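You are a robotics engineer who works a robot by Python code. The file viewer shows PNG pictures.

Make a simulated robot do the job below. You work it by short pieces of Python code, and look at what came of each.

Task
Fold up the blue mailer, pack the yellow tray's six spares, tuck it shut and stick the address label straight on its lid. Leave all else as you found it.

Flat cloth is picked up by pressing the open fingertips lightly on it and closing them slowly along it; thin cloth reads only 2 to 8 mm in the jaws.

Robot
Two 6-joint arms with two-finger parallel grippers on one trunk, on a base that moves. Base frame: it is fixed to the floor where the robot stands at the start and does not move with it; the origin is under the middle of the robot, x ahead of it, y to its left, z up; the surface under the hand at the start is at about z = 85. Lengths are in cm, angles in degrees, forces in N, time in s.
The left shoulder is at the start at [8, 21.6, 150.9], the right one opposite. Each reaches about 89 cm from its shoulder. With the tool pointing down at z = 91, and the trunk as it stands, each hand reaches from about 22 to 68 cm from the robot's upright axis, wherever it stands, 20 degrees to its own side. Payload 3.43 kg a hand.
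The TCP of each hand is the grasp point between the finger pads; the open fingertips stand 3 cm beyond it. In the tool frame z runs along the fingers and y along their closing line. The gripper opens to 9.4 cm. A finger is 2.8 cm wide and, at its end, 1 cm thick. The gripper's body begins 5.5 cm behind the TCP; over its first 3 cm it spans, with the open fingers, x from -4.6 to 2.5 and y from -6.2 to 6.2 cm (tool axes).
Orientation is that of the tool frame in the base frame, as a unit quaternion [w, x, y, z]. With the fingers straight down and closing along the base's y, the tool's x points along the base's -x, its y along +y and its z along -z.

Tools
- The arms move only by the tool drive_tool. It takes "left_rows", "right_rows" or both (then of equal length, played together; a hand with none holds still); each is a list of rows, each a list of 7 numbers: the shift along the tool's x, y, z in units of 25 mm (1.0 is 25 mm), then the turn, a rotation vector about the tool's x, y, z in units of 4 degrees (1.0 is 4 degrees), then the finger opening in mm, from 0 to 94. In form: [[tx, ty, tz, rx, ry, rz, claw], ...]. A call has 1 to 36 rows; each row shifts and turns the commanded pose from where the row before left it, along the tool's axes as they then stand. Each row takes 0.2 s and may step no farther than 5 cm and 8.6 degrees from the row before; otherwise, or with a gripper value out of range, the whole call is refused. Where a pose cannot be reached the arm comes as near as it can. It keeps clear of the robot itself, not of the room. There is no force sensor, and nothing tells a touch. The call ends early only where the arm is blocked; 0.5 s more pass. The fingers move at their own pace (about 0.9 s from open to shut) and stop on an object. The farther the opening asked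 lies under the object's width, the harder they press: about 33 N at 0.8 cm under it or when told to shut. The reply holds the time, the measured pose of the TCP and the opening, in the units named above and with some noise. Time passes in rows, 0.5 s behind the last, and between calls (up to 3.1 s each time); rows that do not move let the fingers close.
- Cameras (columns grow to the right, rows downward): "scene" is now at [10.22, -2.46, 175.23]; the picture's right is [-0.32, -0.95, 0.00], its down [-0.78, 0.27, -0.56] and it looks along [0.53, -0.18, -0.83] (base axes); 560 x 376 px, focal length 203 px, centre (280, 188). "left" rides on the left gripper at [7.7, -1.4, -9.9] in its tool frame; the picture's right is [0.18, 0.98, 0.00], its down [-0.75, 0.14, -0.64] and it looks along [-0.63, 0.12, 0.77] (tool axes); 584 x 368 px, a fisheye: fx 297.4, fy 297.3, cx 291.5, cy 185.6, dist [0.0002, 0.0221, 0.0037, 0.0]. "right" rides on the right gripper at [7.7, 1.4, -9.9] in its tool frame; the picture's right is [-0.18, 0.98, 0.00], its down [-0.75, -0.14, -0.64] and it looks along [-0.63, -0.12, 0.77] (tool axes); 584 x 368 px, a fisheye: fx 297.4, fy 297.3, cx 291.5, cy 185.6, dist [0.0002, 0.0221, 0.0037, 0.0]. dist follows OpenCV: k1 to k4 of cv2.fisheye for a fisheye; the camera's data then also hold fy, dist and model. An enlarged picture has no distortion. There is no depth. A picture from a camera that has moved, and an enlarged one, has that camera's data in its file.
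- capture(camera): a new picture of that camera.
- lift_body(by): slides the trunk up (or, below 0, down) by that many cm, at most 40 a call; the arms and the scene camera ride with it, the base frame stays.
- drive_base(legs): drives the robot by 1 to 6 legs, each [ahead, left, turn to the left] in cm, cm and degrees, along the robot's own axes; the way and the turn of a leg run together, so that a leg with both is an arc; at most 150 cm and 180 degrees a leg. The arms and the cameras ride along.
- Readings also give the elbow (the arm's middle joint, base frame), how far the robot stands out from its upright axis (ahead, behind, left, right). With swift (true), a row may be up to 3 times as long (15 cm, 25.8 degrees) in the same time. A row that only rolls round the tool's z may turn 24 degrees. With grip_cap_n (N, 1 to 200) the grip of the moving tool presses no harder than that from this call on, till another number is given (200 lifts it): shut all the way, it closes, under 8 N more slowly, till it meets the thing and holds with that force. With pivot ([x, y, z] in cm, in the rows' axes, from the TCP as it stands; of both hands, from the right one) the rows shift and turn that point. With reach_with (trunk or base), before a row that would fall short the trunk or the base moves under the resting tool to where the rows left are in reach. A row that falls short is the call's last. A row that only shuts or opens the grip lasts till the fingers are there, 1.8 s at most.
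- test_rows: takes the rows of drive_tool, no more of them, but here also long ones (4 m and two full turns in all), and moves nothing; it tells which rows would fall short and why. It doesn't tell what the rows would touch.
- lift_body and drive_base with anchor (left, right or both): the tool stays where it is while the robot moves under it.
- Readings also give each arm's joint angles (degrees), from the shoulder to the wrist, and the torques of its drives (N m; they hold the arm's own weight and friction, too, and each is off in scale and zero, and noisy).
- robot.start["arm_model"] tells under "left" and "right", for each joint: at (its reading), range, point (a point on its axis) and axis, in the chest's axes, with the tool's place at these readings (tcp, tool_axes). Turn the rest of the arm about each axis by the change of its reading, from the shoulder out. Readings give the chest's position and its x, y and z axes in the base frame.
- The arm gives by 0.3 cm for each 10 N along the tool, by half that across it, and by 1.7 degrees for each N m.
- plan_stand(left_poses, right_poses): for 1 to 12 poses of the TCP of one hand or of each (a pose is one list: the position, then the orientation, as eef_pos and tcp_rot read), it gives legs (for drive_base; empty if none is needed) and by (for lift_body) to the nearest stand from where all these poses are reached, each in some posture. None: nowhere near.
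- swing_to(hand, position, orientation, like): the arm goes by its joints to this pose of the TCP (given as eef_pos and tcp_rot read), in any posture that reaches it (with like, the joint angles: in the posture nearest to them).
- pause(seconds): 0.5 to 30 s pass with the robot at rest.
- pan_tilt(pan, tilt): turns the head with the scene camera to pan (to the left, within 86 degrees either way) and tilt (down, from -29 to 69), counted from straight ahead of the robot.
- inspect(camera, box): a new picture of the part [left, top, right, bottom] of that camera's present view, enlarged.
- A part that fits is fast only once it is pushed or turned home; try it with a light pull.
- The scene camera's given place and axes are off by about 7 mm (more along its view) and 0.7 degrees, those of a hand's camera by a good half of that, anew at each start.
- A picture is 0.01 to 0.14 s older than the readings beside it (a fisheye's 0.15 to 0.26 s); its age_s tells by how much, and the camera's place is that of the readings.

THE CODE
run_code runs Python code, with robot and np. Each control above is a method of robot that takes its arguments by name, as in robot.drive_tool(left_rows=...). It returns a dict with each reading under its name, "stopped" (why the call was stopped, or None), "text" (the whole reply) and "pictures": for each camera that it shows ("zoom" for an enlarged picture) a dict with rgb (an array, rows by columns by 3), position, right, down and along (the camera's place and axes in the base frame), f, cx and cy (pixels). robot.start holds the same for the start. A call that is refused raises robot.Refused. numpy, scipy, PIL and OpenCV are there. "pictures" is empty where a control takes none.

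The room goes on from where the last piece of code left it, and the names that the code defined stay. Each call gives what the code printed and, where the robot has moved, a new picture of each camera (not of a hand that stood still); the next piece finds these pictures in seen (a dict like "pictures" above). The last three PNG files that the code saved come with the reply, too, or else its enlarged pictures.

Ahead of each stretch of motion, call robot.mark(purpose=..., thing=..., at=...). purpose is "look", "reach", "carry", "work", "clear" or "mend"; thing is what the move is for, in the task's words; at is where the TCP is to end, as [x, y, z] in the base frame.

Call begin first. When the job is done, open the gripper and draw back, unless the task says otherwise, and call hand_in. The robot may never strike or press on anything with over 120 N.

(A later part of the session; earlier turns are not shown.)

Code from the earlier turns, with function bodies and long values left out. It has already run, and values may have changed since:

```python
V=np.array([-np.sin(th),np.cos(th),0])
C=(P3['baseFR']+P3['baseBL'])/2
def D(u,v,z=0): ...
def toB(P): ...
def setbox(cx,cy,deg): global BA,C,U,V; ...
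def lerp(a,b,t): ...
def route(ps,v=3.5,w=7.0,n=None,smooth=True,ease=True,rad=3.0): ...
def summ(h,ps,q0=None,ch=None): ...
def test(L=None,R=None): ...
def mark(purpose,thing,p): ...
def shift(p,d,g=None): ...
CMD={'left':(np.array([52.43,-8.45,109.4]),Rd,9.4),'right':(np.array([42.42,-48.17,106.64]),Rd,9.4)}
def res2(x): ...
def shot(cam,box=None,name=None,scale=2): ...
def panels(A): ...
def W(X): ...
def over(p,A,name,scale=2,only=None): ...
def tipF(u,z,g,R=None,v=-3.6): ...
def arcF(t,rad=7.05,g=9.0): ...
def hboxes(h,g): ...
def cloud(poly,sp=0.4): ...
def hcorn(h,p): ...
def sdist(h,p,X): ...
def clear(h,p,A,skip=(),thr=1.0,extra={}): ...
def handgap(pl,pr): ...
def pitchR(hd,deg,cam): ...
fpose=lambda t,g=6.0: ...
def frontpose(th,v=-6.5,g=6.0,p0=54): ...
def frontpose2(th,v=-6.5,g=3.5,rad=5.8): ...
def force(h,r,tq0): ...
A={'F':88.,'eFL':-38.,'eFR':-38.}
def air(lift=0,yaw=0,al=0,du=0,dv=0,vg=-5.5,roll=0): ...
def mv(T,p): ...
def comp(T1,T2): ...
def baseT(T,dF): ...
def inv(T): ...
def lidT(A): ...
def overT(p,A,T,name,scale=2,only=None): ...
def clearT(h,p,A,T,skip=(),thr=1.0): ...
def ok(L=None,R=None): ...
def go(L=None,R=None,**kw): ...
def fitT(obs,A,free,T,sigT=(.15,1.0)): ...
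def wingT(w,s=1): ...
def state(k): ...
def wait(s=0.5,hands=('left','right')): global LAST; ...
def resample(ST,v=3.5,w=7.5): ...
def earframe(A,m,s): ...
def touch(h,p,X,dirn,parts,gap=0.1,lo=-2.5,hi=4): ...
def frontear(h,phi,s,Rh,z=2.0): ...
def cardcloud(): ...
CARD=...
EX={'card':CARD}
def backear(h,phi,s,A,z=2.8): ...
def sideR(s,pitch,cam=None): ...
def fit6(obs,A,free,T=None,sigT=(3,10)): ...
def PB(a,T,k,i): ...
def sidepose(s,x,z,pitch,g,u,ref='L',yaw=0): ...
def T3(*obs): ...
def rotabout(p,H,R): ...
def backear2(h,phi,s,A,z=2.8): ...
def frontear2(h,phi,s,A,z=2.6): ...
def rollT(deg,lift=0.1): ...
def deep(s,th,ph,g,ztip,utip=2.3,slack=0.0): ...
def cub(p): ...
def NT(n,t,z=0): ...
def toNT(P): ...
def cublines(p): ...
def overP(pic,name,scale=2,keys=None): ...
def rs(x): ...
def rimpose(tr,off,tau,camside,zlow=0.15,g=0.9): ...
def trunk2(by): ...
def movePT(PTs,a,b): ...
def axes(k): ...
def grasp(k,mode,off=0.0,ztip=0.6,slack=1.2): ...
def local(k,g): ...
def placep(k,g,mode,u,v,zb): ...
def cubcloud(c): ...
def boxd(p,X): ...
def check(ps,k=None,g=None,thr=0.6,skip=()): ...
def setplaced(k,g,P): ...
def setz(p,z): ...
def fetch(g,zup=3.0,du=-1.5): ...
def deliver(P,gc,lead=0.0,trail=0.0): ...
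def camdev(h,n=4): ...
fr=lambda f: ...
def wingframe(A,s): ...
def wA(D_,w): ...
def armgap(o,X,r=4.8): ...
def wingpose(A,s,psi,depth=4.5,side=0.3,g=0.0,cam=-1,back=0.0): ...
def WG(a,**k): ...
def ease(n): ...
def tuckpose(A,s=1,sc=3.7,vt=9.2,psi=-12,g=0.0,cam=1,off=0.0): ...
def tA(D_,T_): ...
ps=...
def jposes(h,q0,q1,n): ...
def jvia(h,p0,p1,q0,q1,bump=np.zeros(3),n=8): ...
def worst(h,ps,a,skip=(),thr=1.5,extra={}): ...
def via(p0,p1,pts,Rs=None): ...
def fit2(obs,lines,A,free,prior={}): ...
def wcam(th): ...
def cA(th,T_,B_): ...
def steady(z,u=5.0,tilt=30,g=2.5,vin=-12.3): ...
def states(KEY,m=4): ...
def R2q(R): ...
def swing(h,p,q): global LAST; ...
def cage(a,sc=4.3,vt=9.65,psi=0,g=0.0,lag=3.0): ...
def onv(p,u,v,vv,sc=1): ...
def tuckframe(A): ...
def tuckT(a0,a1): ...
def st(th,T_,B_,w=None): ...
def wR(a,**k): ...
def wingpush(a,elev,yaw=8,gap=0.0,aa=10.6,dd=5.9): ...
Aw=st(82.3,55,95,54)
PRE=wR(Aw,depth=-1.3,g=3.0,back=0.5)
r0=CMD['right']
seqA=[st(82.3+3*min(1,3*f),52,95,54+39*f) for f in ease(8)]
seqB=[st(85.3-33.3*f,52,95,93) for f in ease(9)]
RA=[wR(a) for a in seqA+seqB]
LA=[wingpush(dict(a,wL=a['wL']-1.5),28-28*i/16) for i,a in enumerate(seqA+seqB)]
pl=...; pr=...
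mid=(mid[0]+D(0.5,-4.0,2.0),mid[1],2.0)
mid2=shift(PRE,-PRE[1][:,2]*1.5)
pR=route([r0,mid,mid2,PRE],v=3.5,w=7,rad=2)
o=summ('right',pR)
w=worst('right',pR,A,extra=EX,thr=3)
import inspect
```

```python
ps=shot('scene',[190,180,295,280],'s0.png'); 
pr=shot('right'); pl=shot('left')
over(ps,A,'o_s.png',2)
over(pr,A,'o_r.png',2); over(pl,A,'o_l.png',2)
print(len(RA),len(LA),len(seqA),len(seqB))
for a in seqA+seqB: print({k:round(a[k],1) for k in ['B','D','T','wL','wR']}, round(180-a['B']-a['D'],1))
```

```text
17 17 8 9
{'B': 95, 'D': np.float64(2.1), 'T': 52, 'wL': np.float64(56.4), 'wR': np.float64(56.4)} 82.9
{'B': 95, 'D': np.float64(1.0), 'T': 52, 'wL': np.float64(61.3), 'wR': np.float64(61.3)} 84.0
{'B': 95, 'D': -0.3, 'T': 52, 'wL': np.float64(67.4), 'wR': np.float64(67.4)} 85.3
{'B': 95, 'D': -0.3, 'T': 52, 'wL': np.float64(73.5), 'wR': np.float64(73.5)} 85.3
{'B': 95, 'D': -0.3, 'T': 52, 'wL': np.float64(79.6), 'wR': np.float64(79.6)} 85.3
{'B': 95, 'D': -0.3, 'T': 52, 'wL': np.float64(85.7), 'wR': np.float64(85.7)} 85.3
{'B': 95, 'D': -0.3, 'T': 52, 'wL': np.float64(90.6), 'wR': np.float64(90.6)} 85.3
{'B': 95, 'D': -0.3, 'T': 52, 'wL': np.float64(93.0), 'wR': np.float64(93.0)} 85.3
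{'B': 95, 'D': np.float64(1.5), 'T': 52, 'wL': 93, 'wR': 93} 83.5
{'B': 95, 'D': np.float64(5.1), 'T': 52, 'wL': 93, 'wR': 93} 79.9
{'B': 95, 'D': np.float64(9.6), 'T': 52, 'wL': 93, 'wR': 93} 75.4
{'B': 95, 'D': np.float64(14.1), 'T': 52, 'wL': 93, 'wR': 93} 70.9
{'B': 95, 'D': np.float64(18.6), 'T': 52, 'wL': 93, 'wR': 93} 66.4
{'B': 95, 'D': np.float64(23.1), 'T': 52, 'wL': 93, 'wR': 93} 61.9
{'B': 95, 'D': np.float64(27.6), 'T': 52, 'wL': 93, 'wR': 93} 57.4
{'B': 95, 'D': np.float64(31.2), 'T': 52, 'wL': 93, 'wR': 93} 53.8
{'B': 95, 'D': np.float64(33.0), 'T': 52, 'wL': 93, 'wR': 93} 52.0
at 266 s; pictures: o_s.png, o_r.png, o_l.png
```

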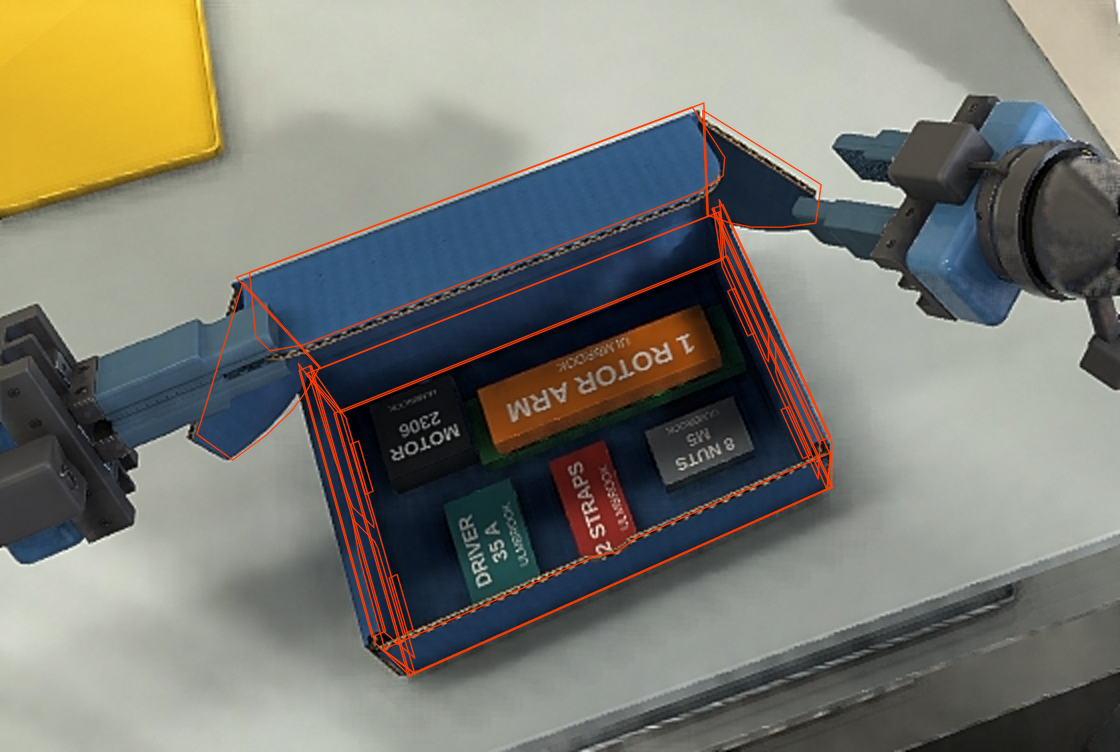

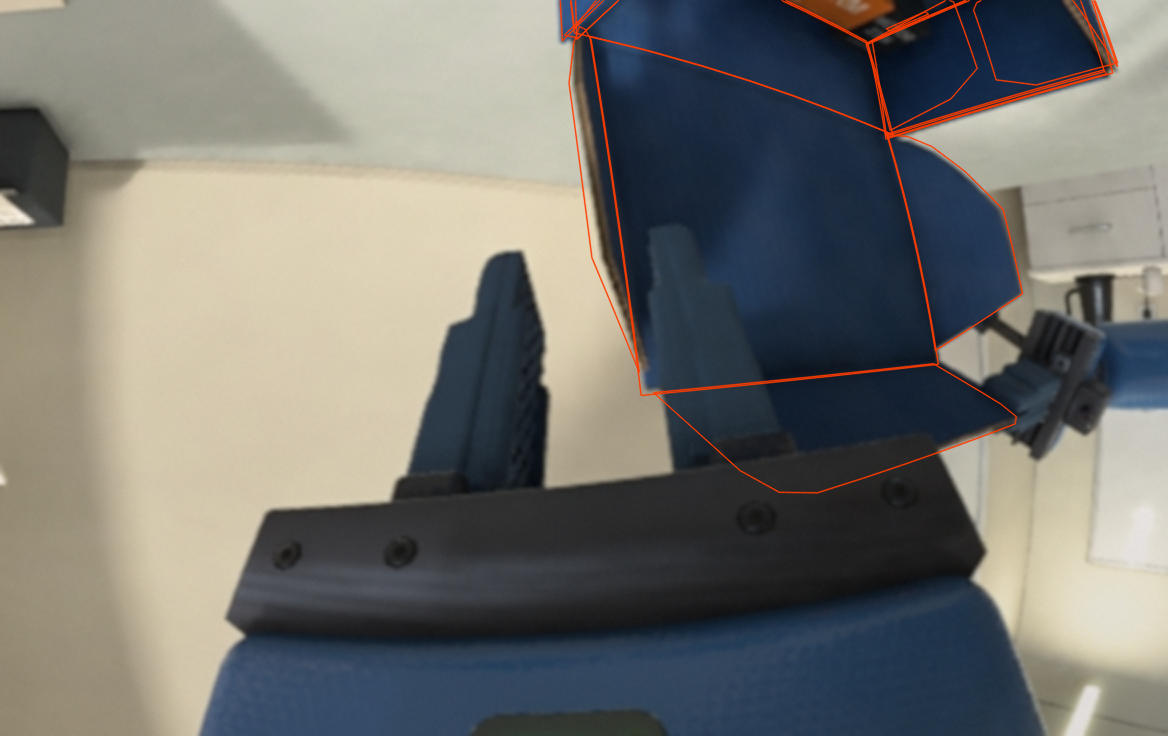

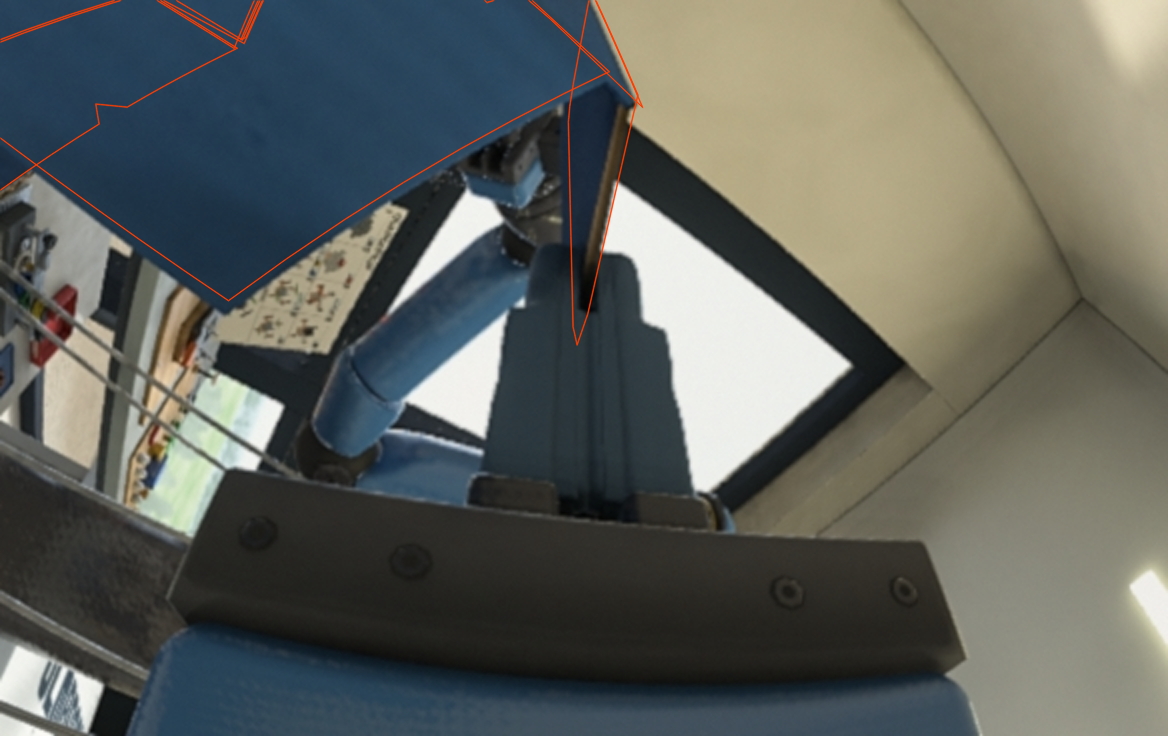

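```python
print({k:round(Aw[k],1) for k in ['B','D','T','wL','wR']})
G=wR(Aw)
print(toB(PRE[0]),toB(G[0]),toB(CMD['right'][0]))
ps=route([CMD['right'],(G[0],G[1],2.6)],v=2.5)+[(G[0],G[1],0.0)]
print(len(ps),worst('right',ps[:-1],dict(A,wR=52),thr=1.0))
```

```text
{'B': 95, 'D': 2.7, 'T': 55, 'wL': 54, 'wR': 54}
[ -2.03 -17.91  22.41] [  1.52 -15.09  18.75] [ -2.03 -17.91  22.41]
5 {}
at 266 s; pictures: none, as the robot has not moved
```

```python
mark('reach','right wing of the mailer lid',G[0])
r=go(R=ps)
ps_=shot('scene',[190,180,295,280],'s0.png')
over(ps_,Aw,'o_s.png',2); over(shot('right'),Aw,'o_r.png',2)
```

```text
right B [  1.51 -14.91  18.52] dev [-0.01  0.18 -0.23] rot 0.6 open 0.69 tq [1.38 5.08 8.54 0.55 1.04 0.29]
at 269 s; pictures: scene, right, s0.png, o_s.png, o_r.png
```

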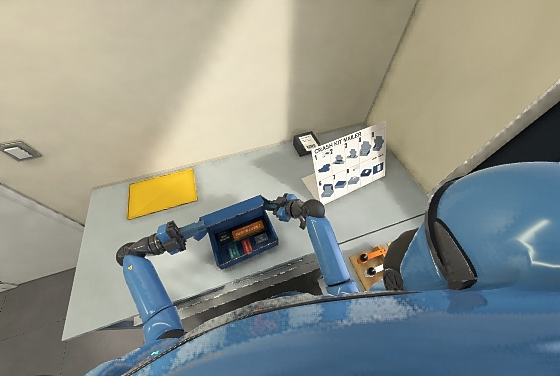

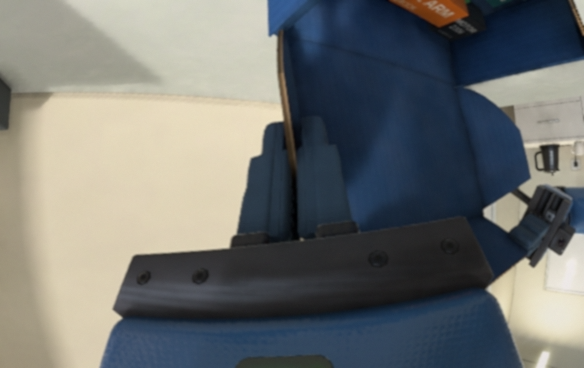

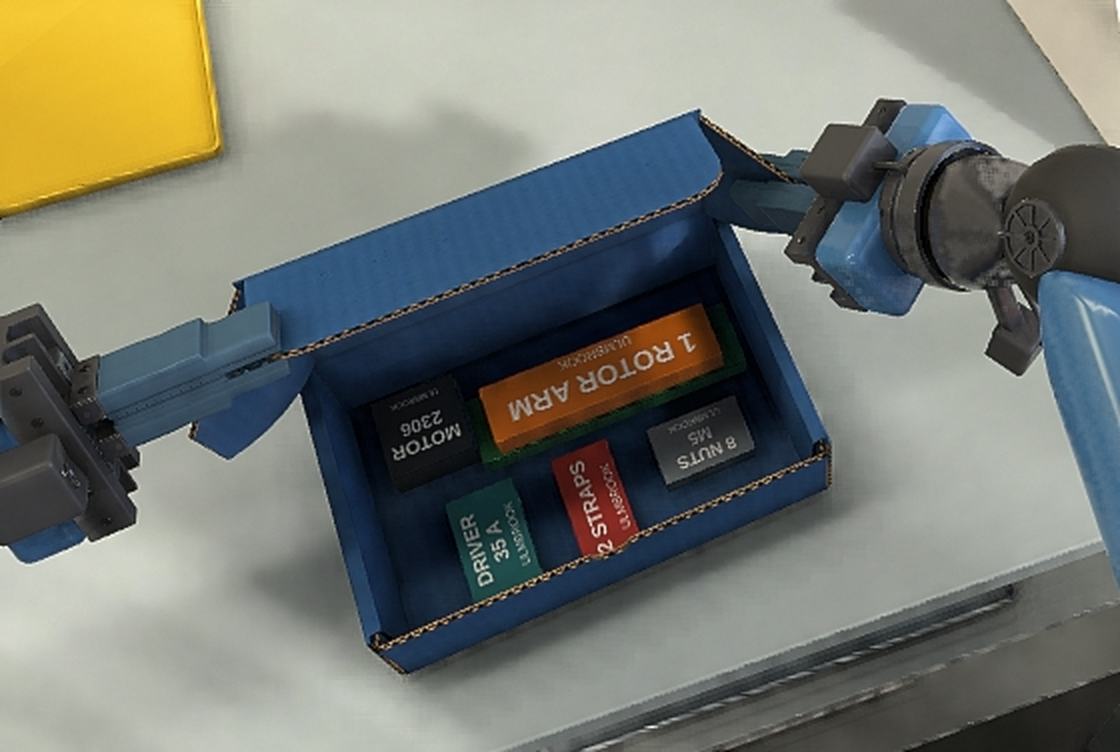

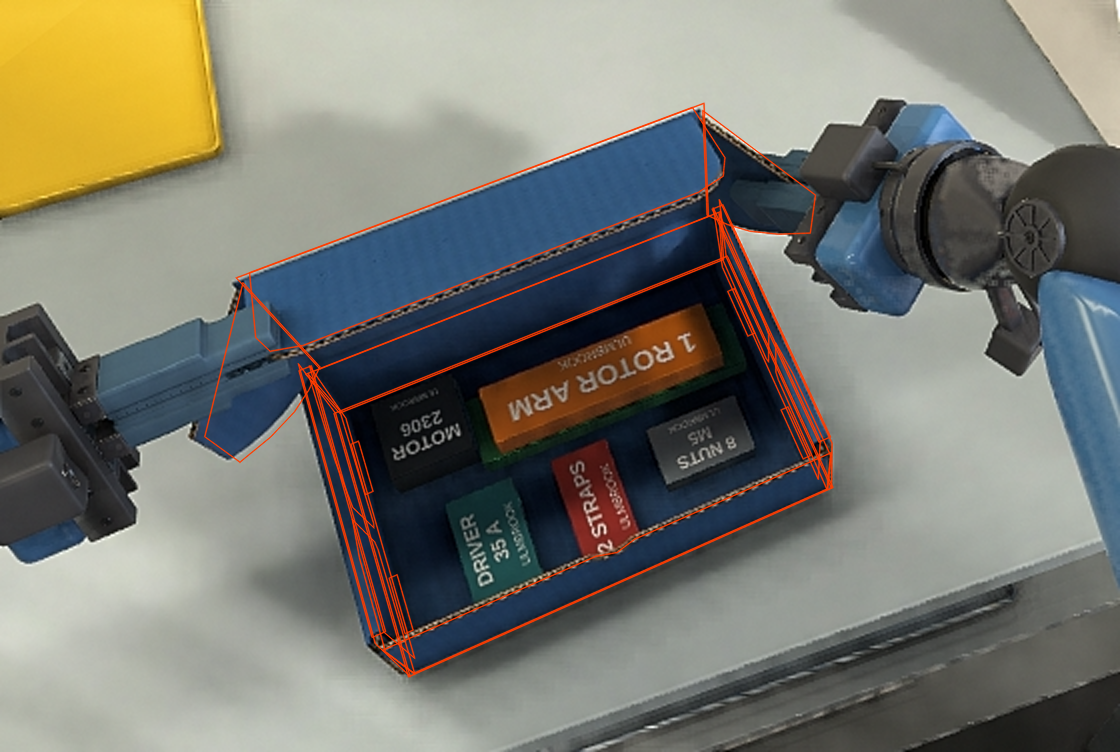

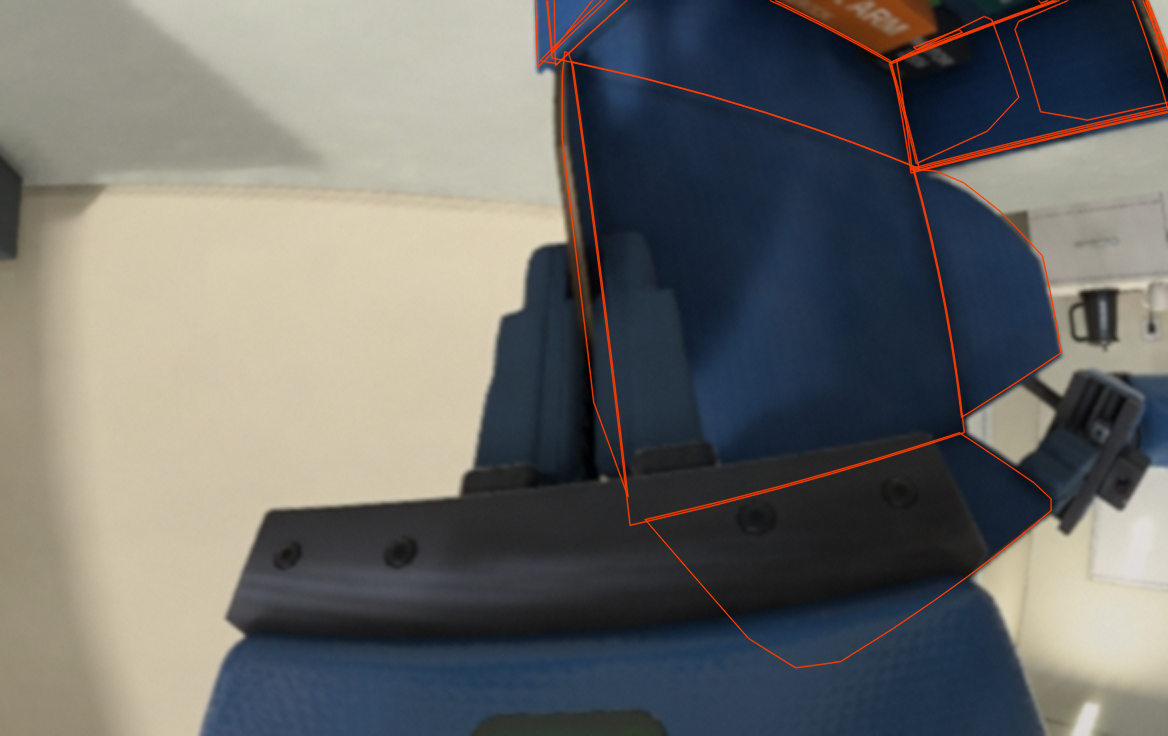

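```python
A.update(wR=54,wL=50)
L0=wingpush(dict(Aw,wL=50),28,gap=1.0)
c=CMD['left']
p1=(c[0],c[1],2.0)
p2=shift(p1,V*4.0)
p3=(lerp(p1,L0,0.35)[0],lerp(p1,L0,0.4)[1],0.5); p3=(p3[0]+V*(20.6-toB(p3[0])[1]),p3[1],0.6)
p4=shift(L0,V*1.0)
print([toB(p[0]).round(1) for p in (c,p2,p3,p4,L0)])
psL=[p1]+route([p1,p2,p3,p4,L0],v=3.0,w=7)
print(len(psL),worst('left',psL[3:],dict(A,T=50),thr=1.5))
for p in psL: print(toB(p[0]+p[1][:,2]*3).round(1),round(p[2],1),clear('left',p,dict(A,T=50),thr=1.2))
test(L=psL)
print([toB(p[0]+p[1][:,2]*3).round(1) for p in LA])
```

```text
[array([ 0.6, 12.9, 26.2]), array([ 0.6, 16.9, 26.2]), array([ 1.3, 20.6, 23. ]), array([ 2.6, 21.6, 17.1]), array([ 2.6, 20.6, 17.1])]
8 {'wL/f-': (1.37, 4)}
[ 0.6  9.9 26.4] 2.0 ['T/f+ 0.42']
[ 0.6 11.  26.4] 2.0 ['T/f+ 0.54']
[ 0.7 13.3 26.1] 1.9 []
[ 1.  15.7 24.8] 1.3 []
[ 1.6 17.3 22.6] 0.7 []
[ 2.3 18.2 20. ] 0.3 []
[ 2.9 18.4 17.7] 0.1 []
[ 3.  17.7 17.1] 0.0 []
every row is in reach
[array([ 2.8, 15.9, 17.1]), array([ 2.7, 15.4, 17.3]), array([ 2.7, 14.7, 17.4]), array([ 2.5, 14.1, 17.4]), array([ 2.3, 13.4, 17.5]), array([ 2.2, 12.7, 17.5]), array([ 2.2, 12.2, 17.5]), array([ 2.2, 11.9, 17.6]), array([ 1.9, 11.9, 17.4]), array([ 1.3, 11.9, 17. ]), array([ 0.6, 11.9, 16.4]), array([-0.1, 11.9, 15.7]), array([-0.7, 11.9, 15. ]), array([-1.2, 11.9, 14.3]), array([-1.7, 11.9, 13.5]), array([-2. , 11.9, 12.9]), array([-2.2, 11.9, 12.6])]
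at 269 s; pictures: scene
```

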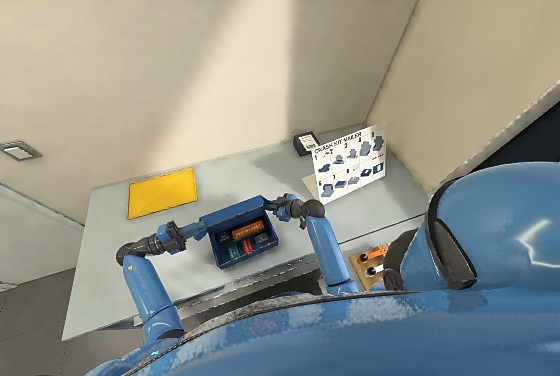

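```python
mark('reach','left wing of the mailer lid',L0[0])
r=go(L=psL)
ps_=shot('scene',[190,180,295,280],'s0.png')
a=dict(Aw,wL=50,T=52)
over(ps_,a,'o_s.png',2); over(shot('right'),a,'o_r.png',2); over(shot('left'),a,'o_l.png',2)
```

```text
left B [ 2.34 20.6  17.02] dev [-0.24 -0.02 -0.09] rot 0.6 open 0.0 tq [-2.21  9.98  6.88  1.02  0.25  0.19]
at 271 s; pictures: scene, left, o_s.png, o_r.png, o_l.png
```

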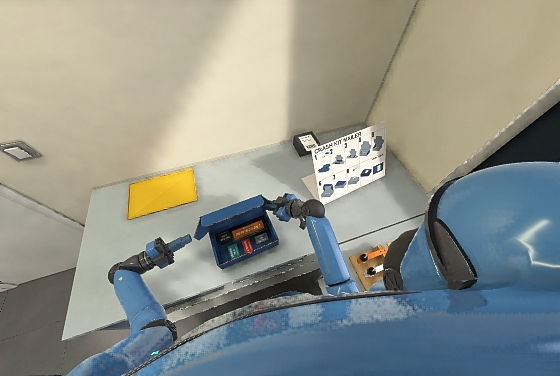

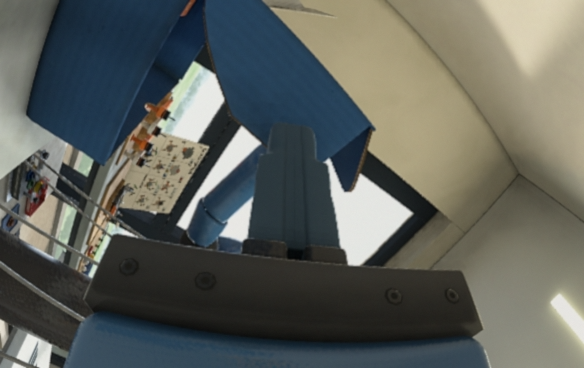

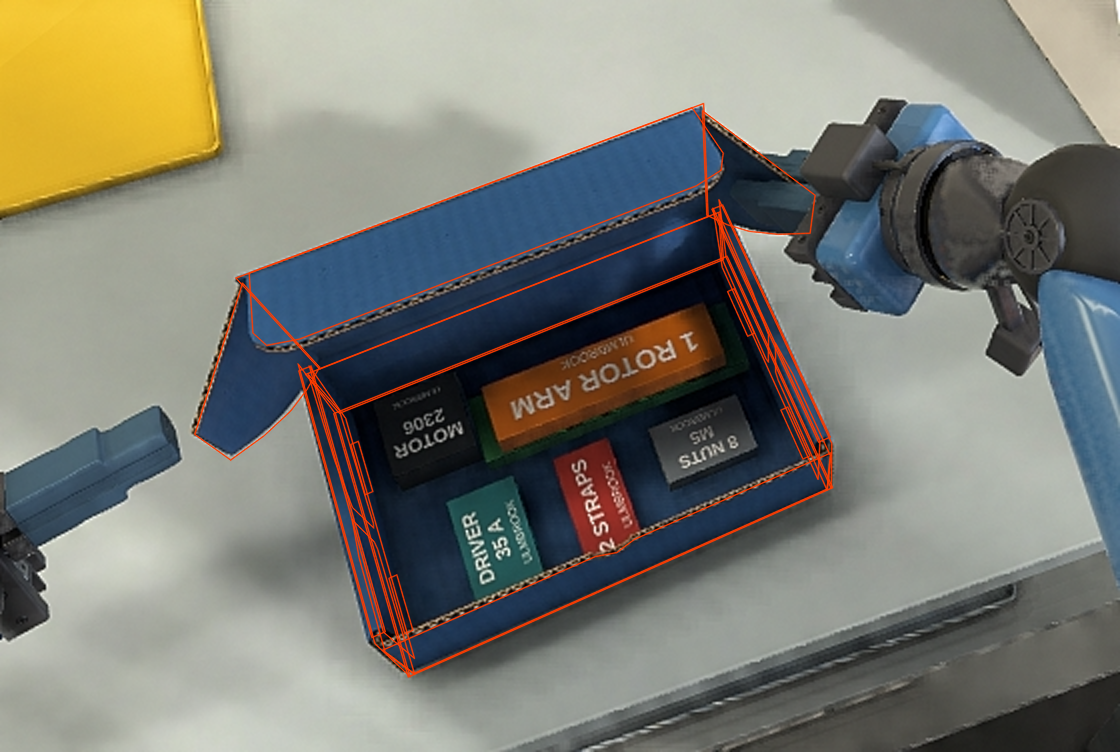

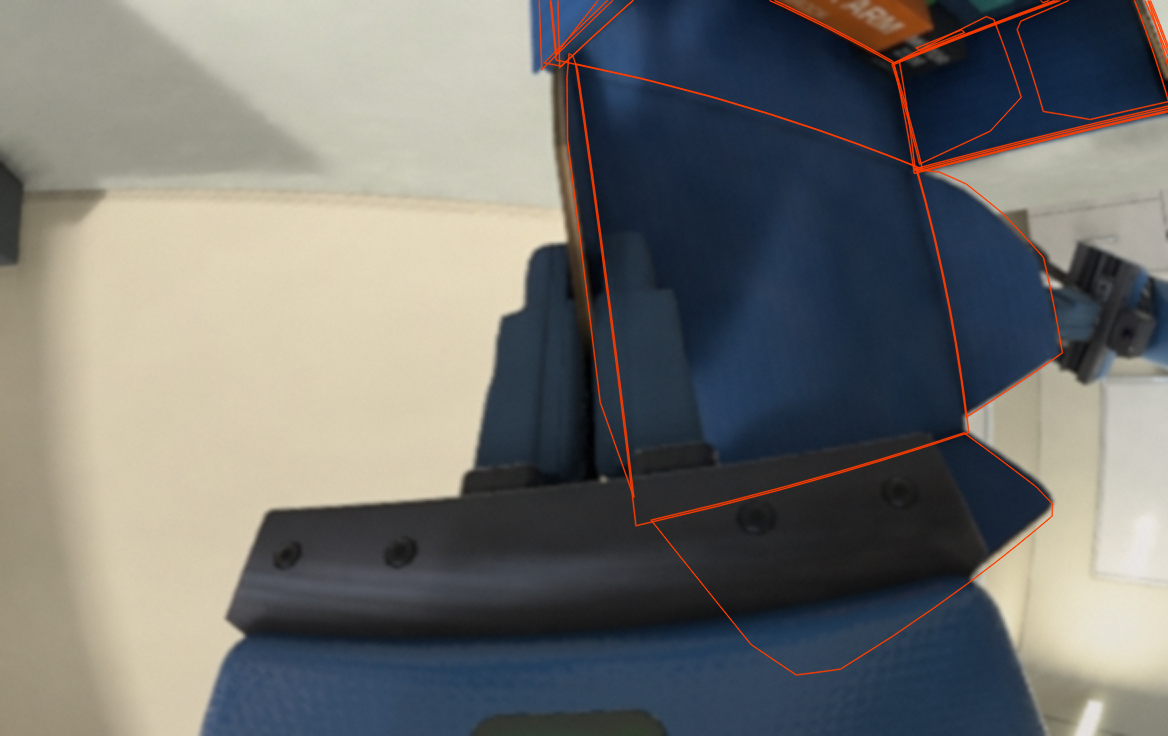

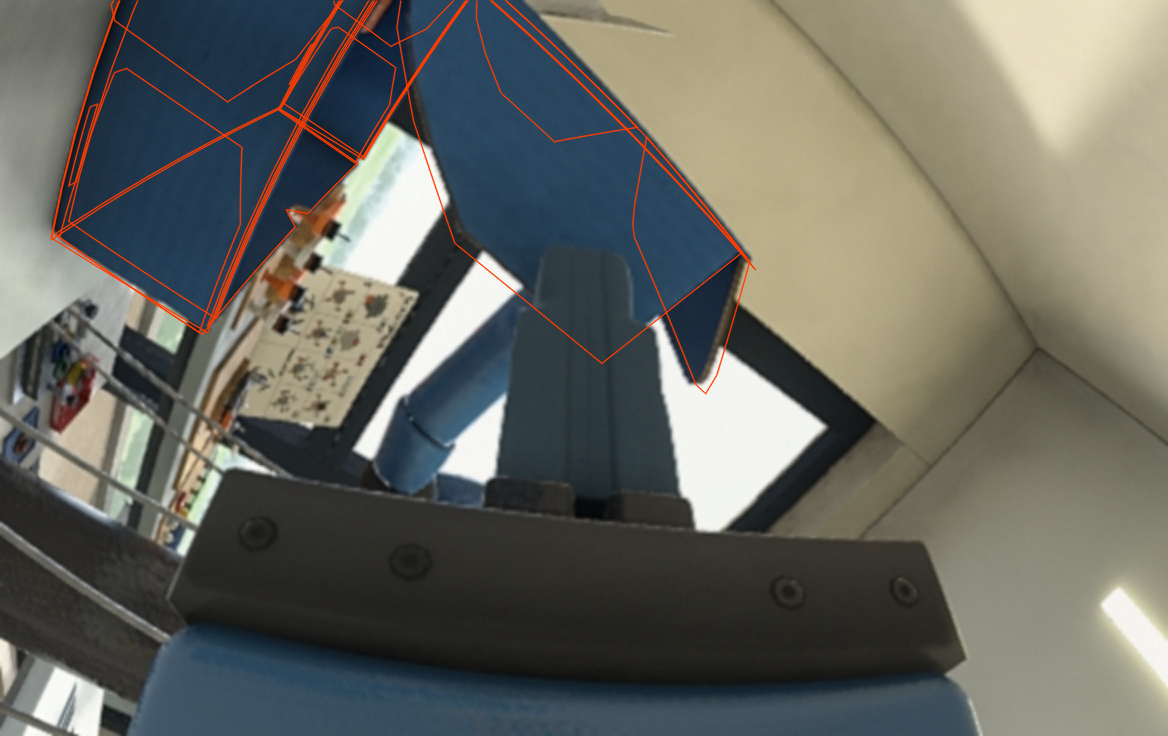

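```python
mark('work','wings of the mailer lid',RA[7][0])
mid=lerp(CMD['left'],LA[0],0.55)
r=go(L=[mid]+LA[:8],R=[CMD['right']]+RA[:8])
ps_=shot('scene',[190,180,295,280],'s0.png')
a=seqA[-1]
over(ps_,a,'o_s.png',2); over(shot('right'),a,'o_r.png',2); over(shot('left'),a,'o_l.png',2)
```

```text
left B [ 1.6  15.03 17.53] dev [-0.18  0.14 -0.03] rot 0.3 open 0.0 tq [-3.54  8.86  6.43  1.12  0.24  0.1 ]
right B [  0.98 -11.46  18.7 ] dev [-0.04  0.01 -0.27] rot 0.5 open 0.7 tq [-0.76  4.5   8.91 -0.37  1.27  0.07]
at 273 s; pictures: scene, right, left, o_s.png, o_r.png, o_l.png
```

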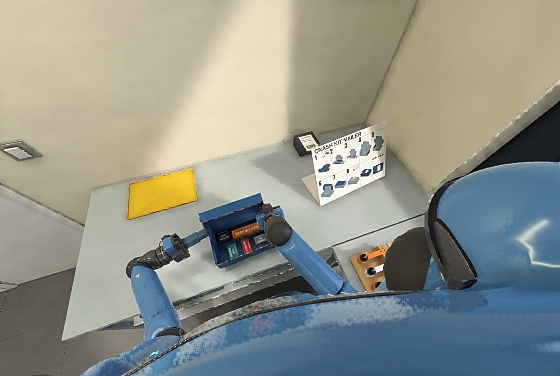

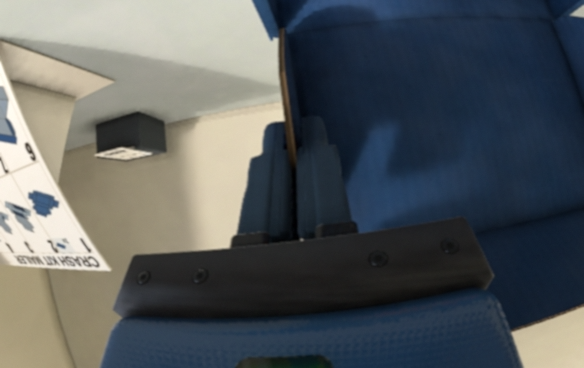

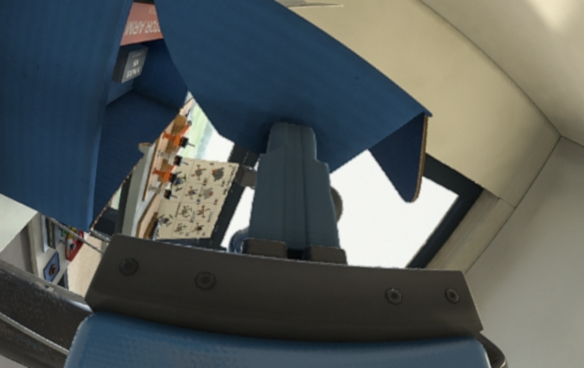

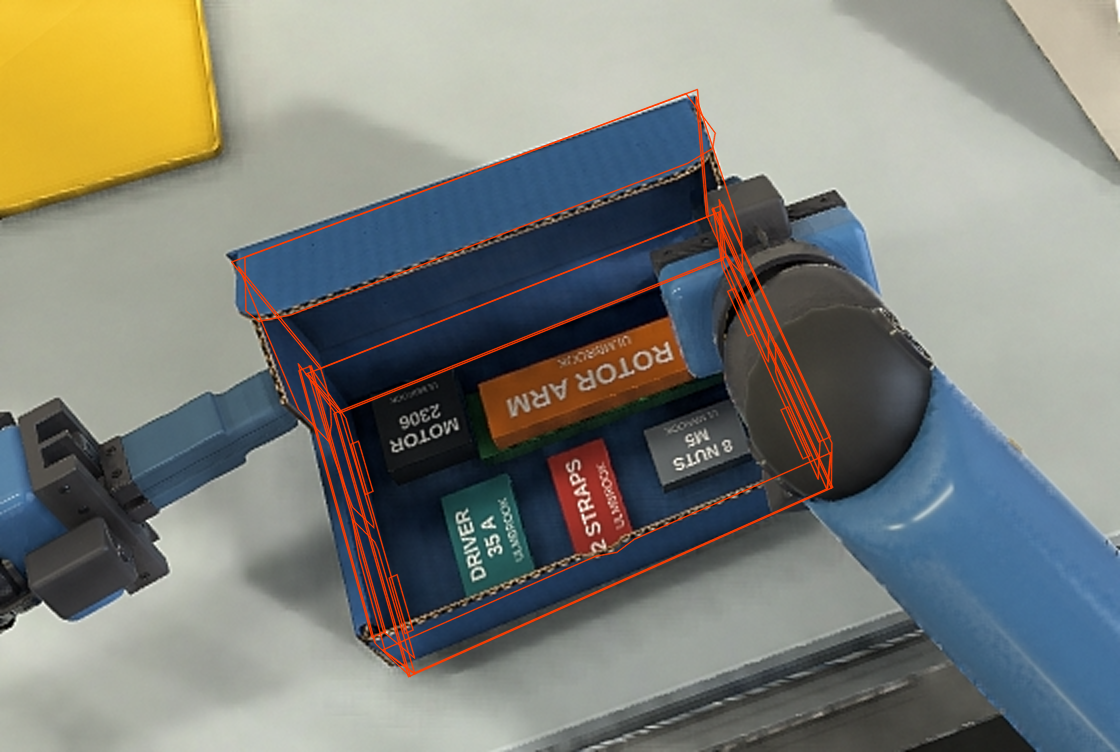

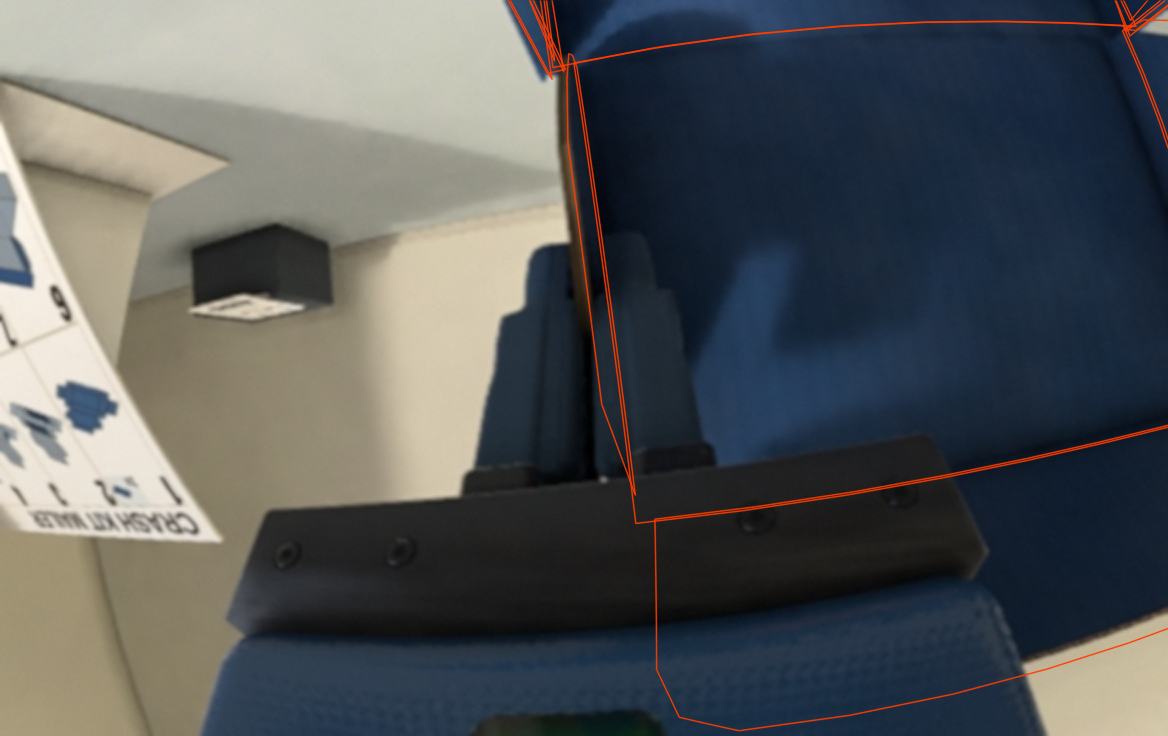

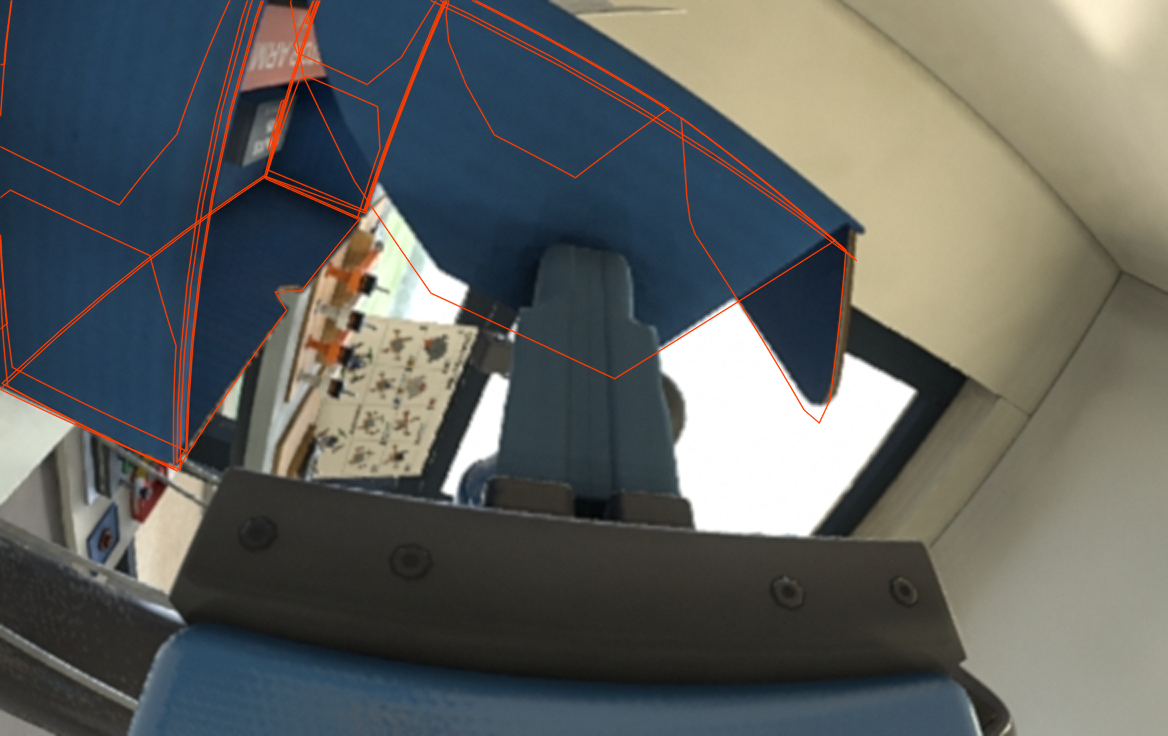

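```python
P=panels(seqA[-1])
for k in P: print(k,np.array(P[k]).round(1).tolist())
pl=shot('left'); pr=shot('right')
from PIL import Image
Image.fromarray(pl['rgb']).resize((1168,736),Image.LANCZOS).save('l.png')
pz=shot('scene',[205,195,265,275],'s1.png')
print(pz['rgb'].shape)
```

```text
base [[-8.3, -12.8, 0.2], [-8.3, 12.8, 0.2], [8.3, 12.8, 0.2], [8.3, -12.8, 0.2]]
F [[-8.2, -12.6, 0.1], [-8.7, -12.6, 7.7], [-8.7, -1.1, 7.7], [-8.6, 0.0, 6.6], [-8.7, 1.1, 7.7], [-8.7, 12.6, 7.7], [-8.2, 12.6, 0.1]]
B [[8.2, -12.6, 0.1], [7.5, -12.6, 7.9], [7.5, 12.6, 7.9], [8.2, 12.6, 0.1]]
D [[7.5, -11.8, 7.9], [6.2, -11.8, 24.0], [6.2, 11.8, 24.0], [7.5, 11.8, 7.9]]
T [[6.2, -11.2, 23.9], [1.8, -11.2, 26.8], [0.6, -10.6, 27.6], [0.2, -9.2, 27.9], [0.2, 9.2, 27.9], [0.6, 10.6, 27.6], [1.8, 11.2, 26.8], [6.2, 11.2, 23.9]]
eFL [[-8.3, 12.5, 0.3], [-8.8, 12.5, 7.5], [-3.5, 12.5, 7.5], [-1.0, 12.5, 6.4], [-0.7, 12.5, 1.2], [-1.0, 12.5, 0.7]]
eBL [[8.3, 12.5, 0.3], [7.6, 12.5, 7.5], [2.5, 12.5, 6.7], [0.1, 12.5, 5.2], [0.6, 12.5, 0.0], [1.0, 12.5, -0.3]]
wL [[7.6, 11.7, 8.1], [6.1, 11.6, 8.3], [4.6, 11.5, 9.2], [2.5, 11.4, 11.3], [0.3, 11.3, 14.1], [-0.2, 11.3, 19.8], [6.4, 11.7, 23.1]]
oL [[-8.3, 12.8, 0.1], [-8.3, 12.8, 7.9], [8.3, 12.8, 7.9], [8.3, 12.8, 0.1]]
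sL [[-7.9, 12.8, 7.8], [-7.9, 12.2, 7.8], [7.9, 12.2, 7.8], [7.9, 12.8, 7.8]]
iL [[-7.9, 12.2, 7.9], [-7.6, 12.2, 0.4], [7.6, 12.2, 0.4], [7.9, 12.2, 7.9]]
slotL1 [[2.6, 11.9, 0.2], [6.0, 11.9, 0.2], [6.0, 12.4, 0.2], [2.6, 12.4, 0.2]]
slotL-1 [[-2.6, 11.9, 0.2], [-6.0, 11.9, 0.2], [-6.0, 12.4, 0.2], [-2.6, 12.4, 0.2]]
eFR [[-8.3, -12.5, 0.3], [-8.8, -12.5, 7.5], [-3.5, -12.5, 7.5], [-1.0, -12.5, 6.4], [-0.7, -12.5, 1.2], [-1.0, -12.5, 0.7]]
eBR [[8.3, -12.5, 0.3], [7.6, -12.5, 7.5], [2.5, -12.5, 6.7], [0.1, -12.5, 5.2], [0.6, -12.5, 0.0], [1.0, -12.5, -0.3]]
wR [[7.6, -11.7, 8.1], [6.1, -11.6, 8.3], [4.6, -11.5, 9.2], [2.5, -11.4, 11.3], [0.3, -11.3, 14.1], [-0.2, -11.3, 19.8], [6.4, -11.7, 23.1]]
oR [[-8.3, -12.8, 0.1], [-8.3, -12.8, 7.9], [8.3, -12.8, 7.9], [8.3, -12.8, 0.1]]
sR [[-7.9, -12.8, 7.8], [-7.9, -12.2, 7.8], [7.9, -12.2, 7.8], [7.9, -12.8, 7.8]]
iR [[-7.9, -12.2, 7.9], [-7.6, -12.2, 0.4], [7.6, -12.2, 0.4], [7.9, -12.2, 7.9]]
slotR1 [[2.6, -11.9, 0.2], [6.0, -11.9, 0.2], [6.0, -12.4, 0.2], [2.6, -12.4, 0.2]]
slotR-1 [[-2.6, -11.9, 0.2], [-6.0, -11.9, 0.2], [-6.0, -12.4, 0.2], [-2.6, -12.4, 0.2]]
(376, 560, 3)
at 273 s; pictures: l.png, s1.png
```

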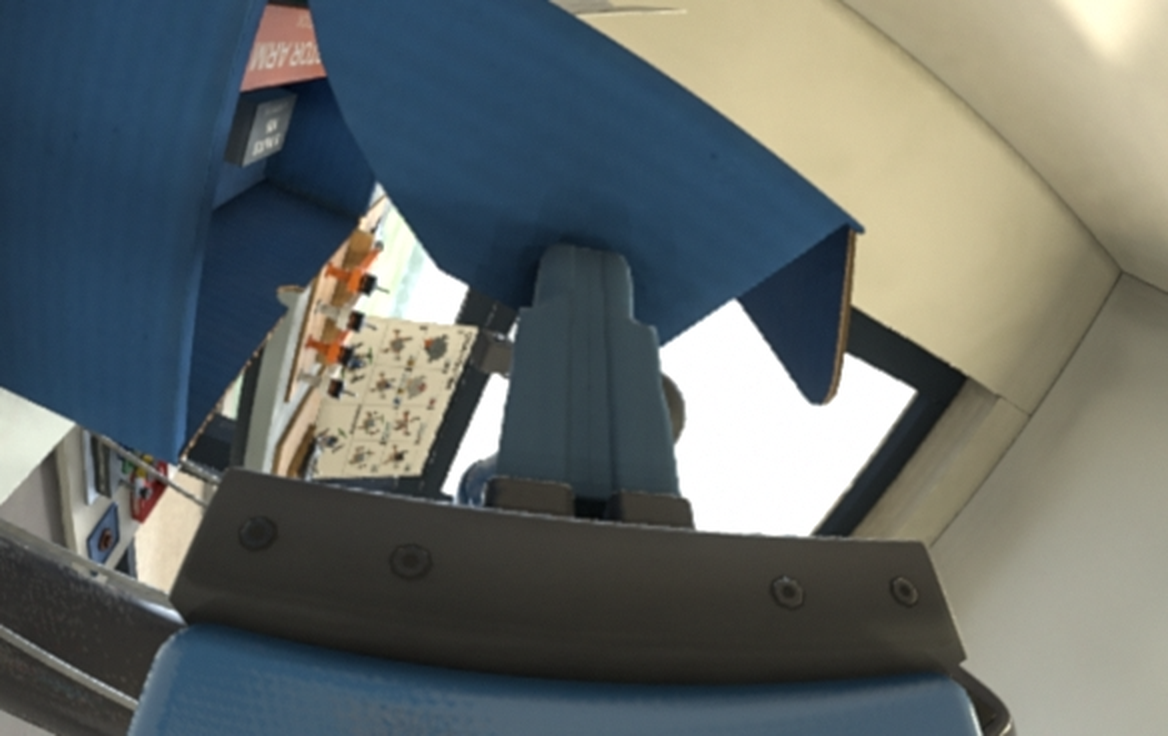

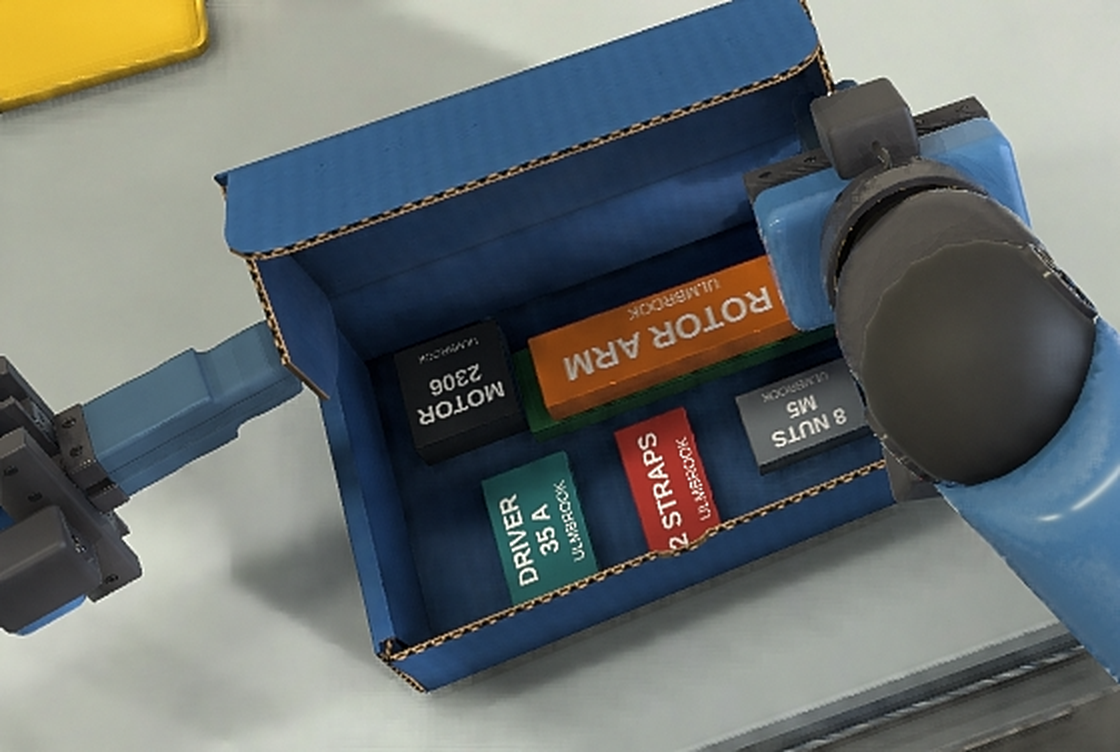

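```python
A.update({k:seqA[-1][k] for k in ['B','D','T','wL','wR']})
C0=(C.copy(),BA)
obs=[(pz,2,[('F',5,386,660),('F',6,426,692),('F',3,680,555),('D',2,216,177),('wL',5,285,358),('wL',4,328,398)]),
     (pl,2,[('D',2,862,231),('oL',1,178,461),('F',3,279,293),('F',1,360,224),('wL',4,440,268)]),
     (pr,2,[('oR',2,545,80)])]
lines=[(0,'F',1,2,880,465),(0,'D',1,2,730,3),(2,'B',1,2,850,33),(1,'oL',0,1,3,389),(1,'D',2,3,555,3)]
s=fit2(obs,lines,A,['B','D','wL','F'],{'B':(95,1.5),'F':(87,1.5)})
over(pz,A,'o_s.png',2); over(pl,A,'o_l.png',2); over(pr,A,'o_r.png',2)
print(toB(CMD['right'][0]),toB(wR(A)[0]),toB(CMD['left'][0]),toB(wingpush(A,28)[0]))
```

```text
pose [53.23 -8.31 -8.08] moved [ 0.34  0.08 -2.69  0.12] +- [0.19 0.14 0.42] {'B': (93.5, 1.2), 'D': (2.1, 1.6), 'wL': (91.7, 1.1), 'F': (86.8, 0.9)} maxres 3.0
[  1.23 -11.53  18.97] [  1.06 -11.46  18.88] [ 0.75 14.84 17.56] [ 1.72 14.88 17.19]
at 273 s; pictures: o_s.png, o_l.png, o_r.png
```

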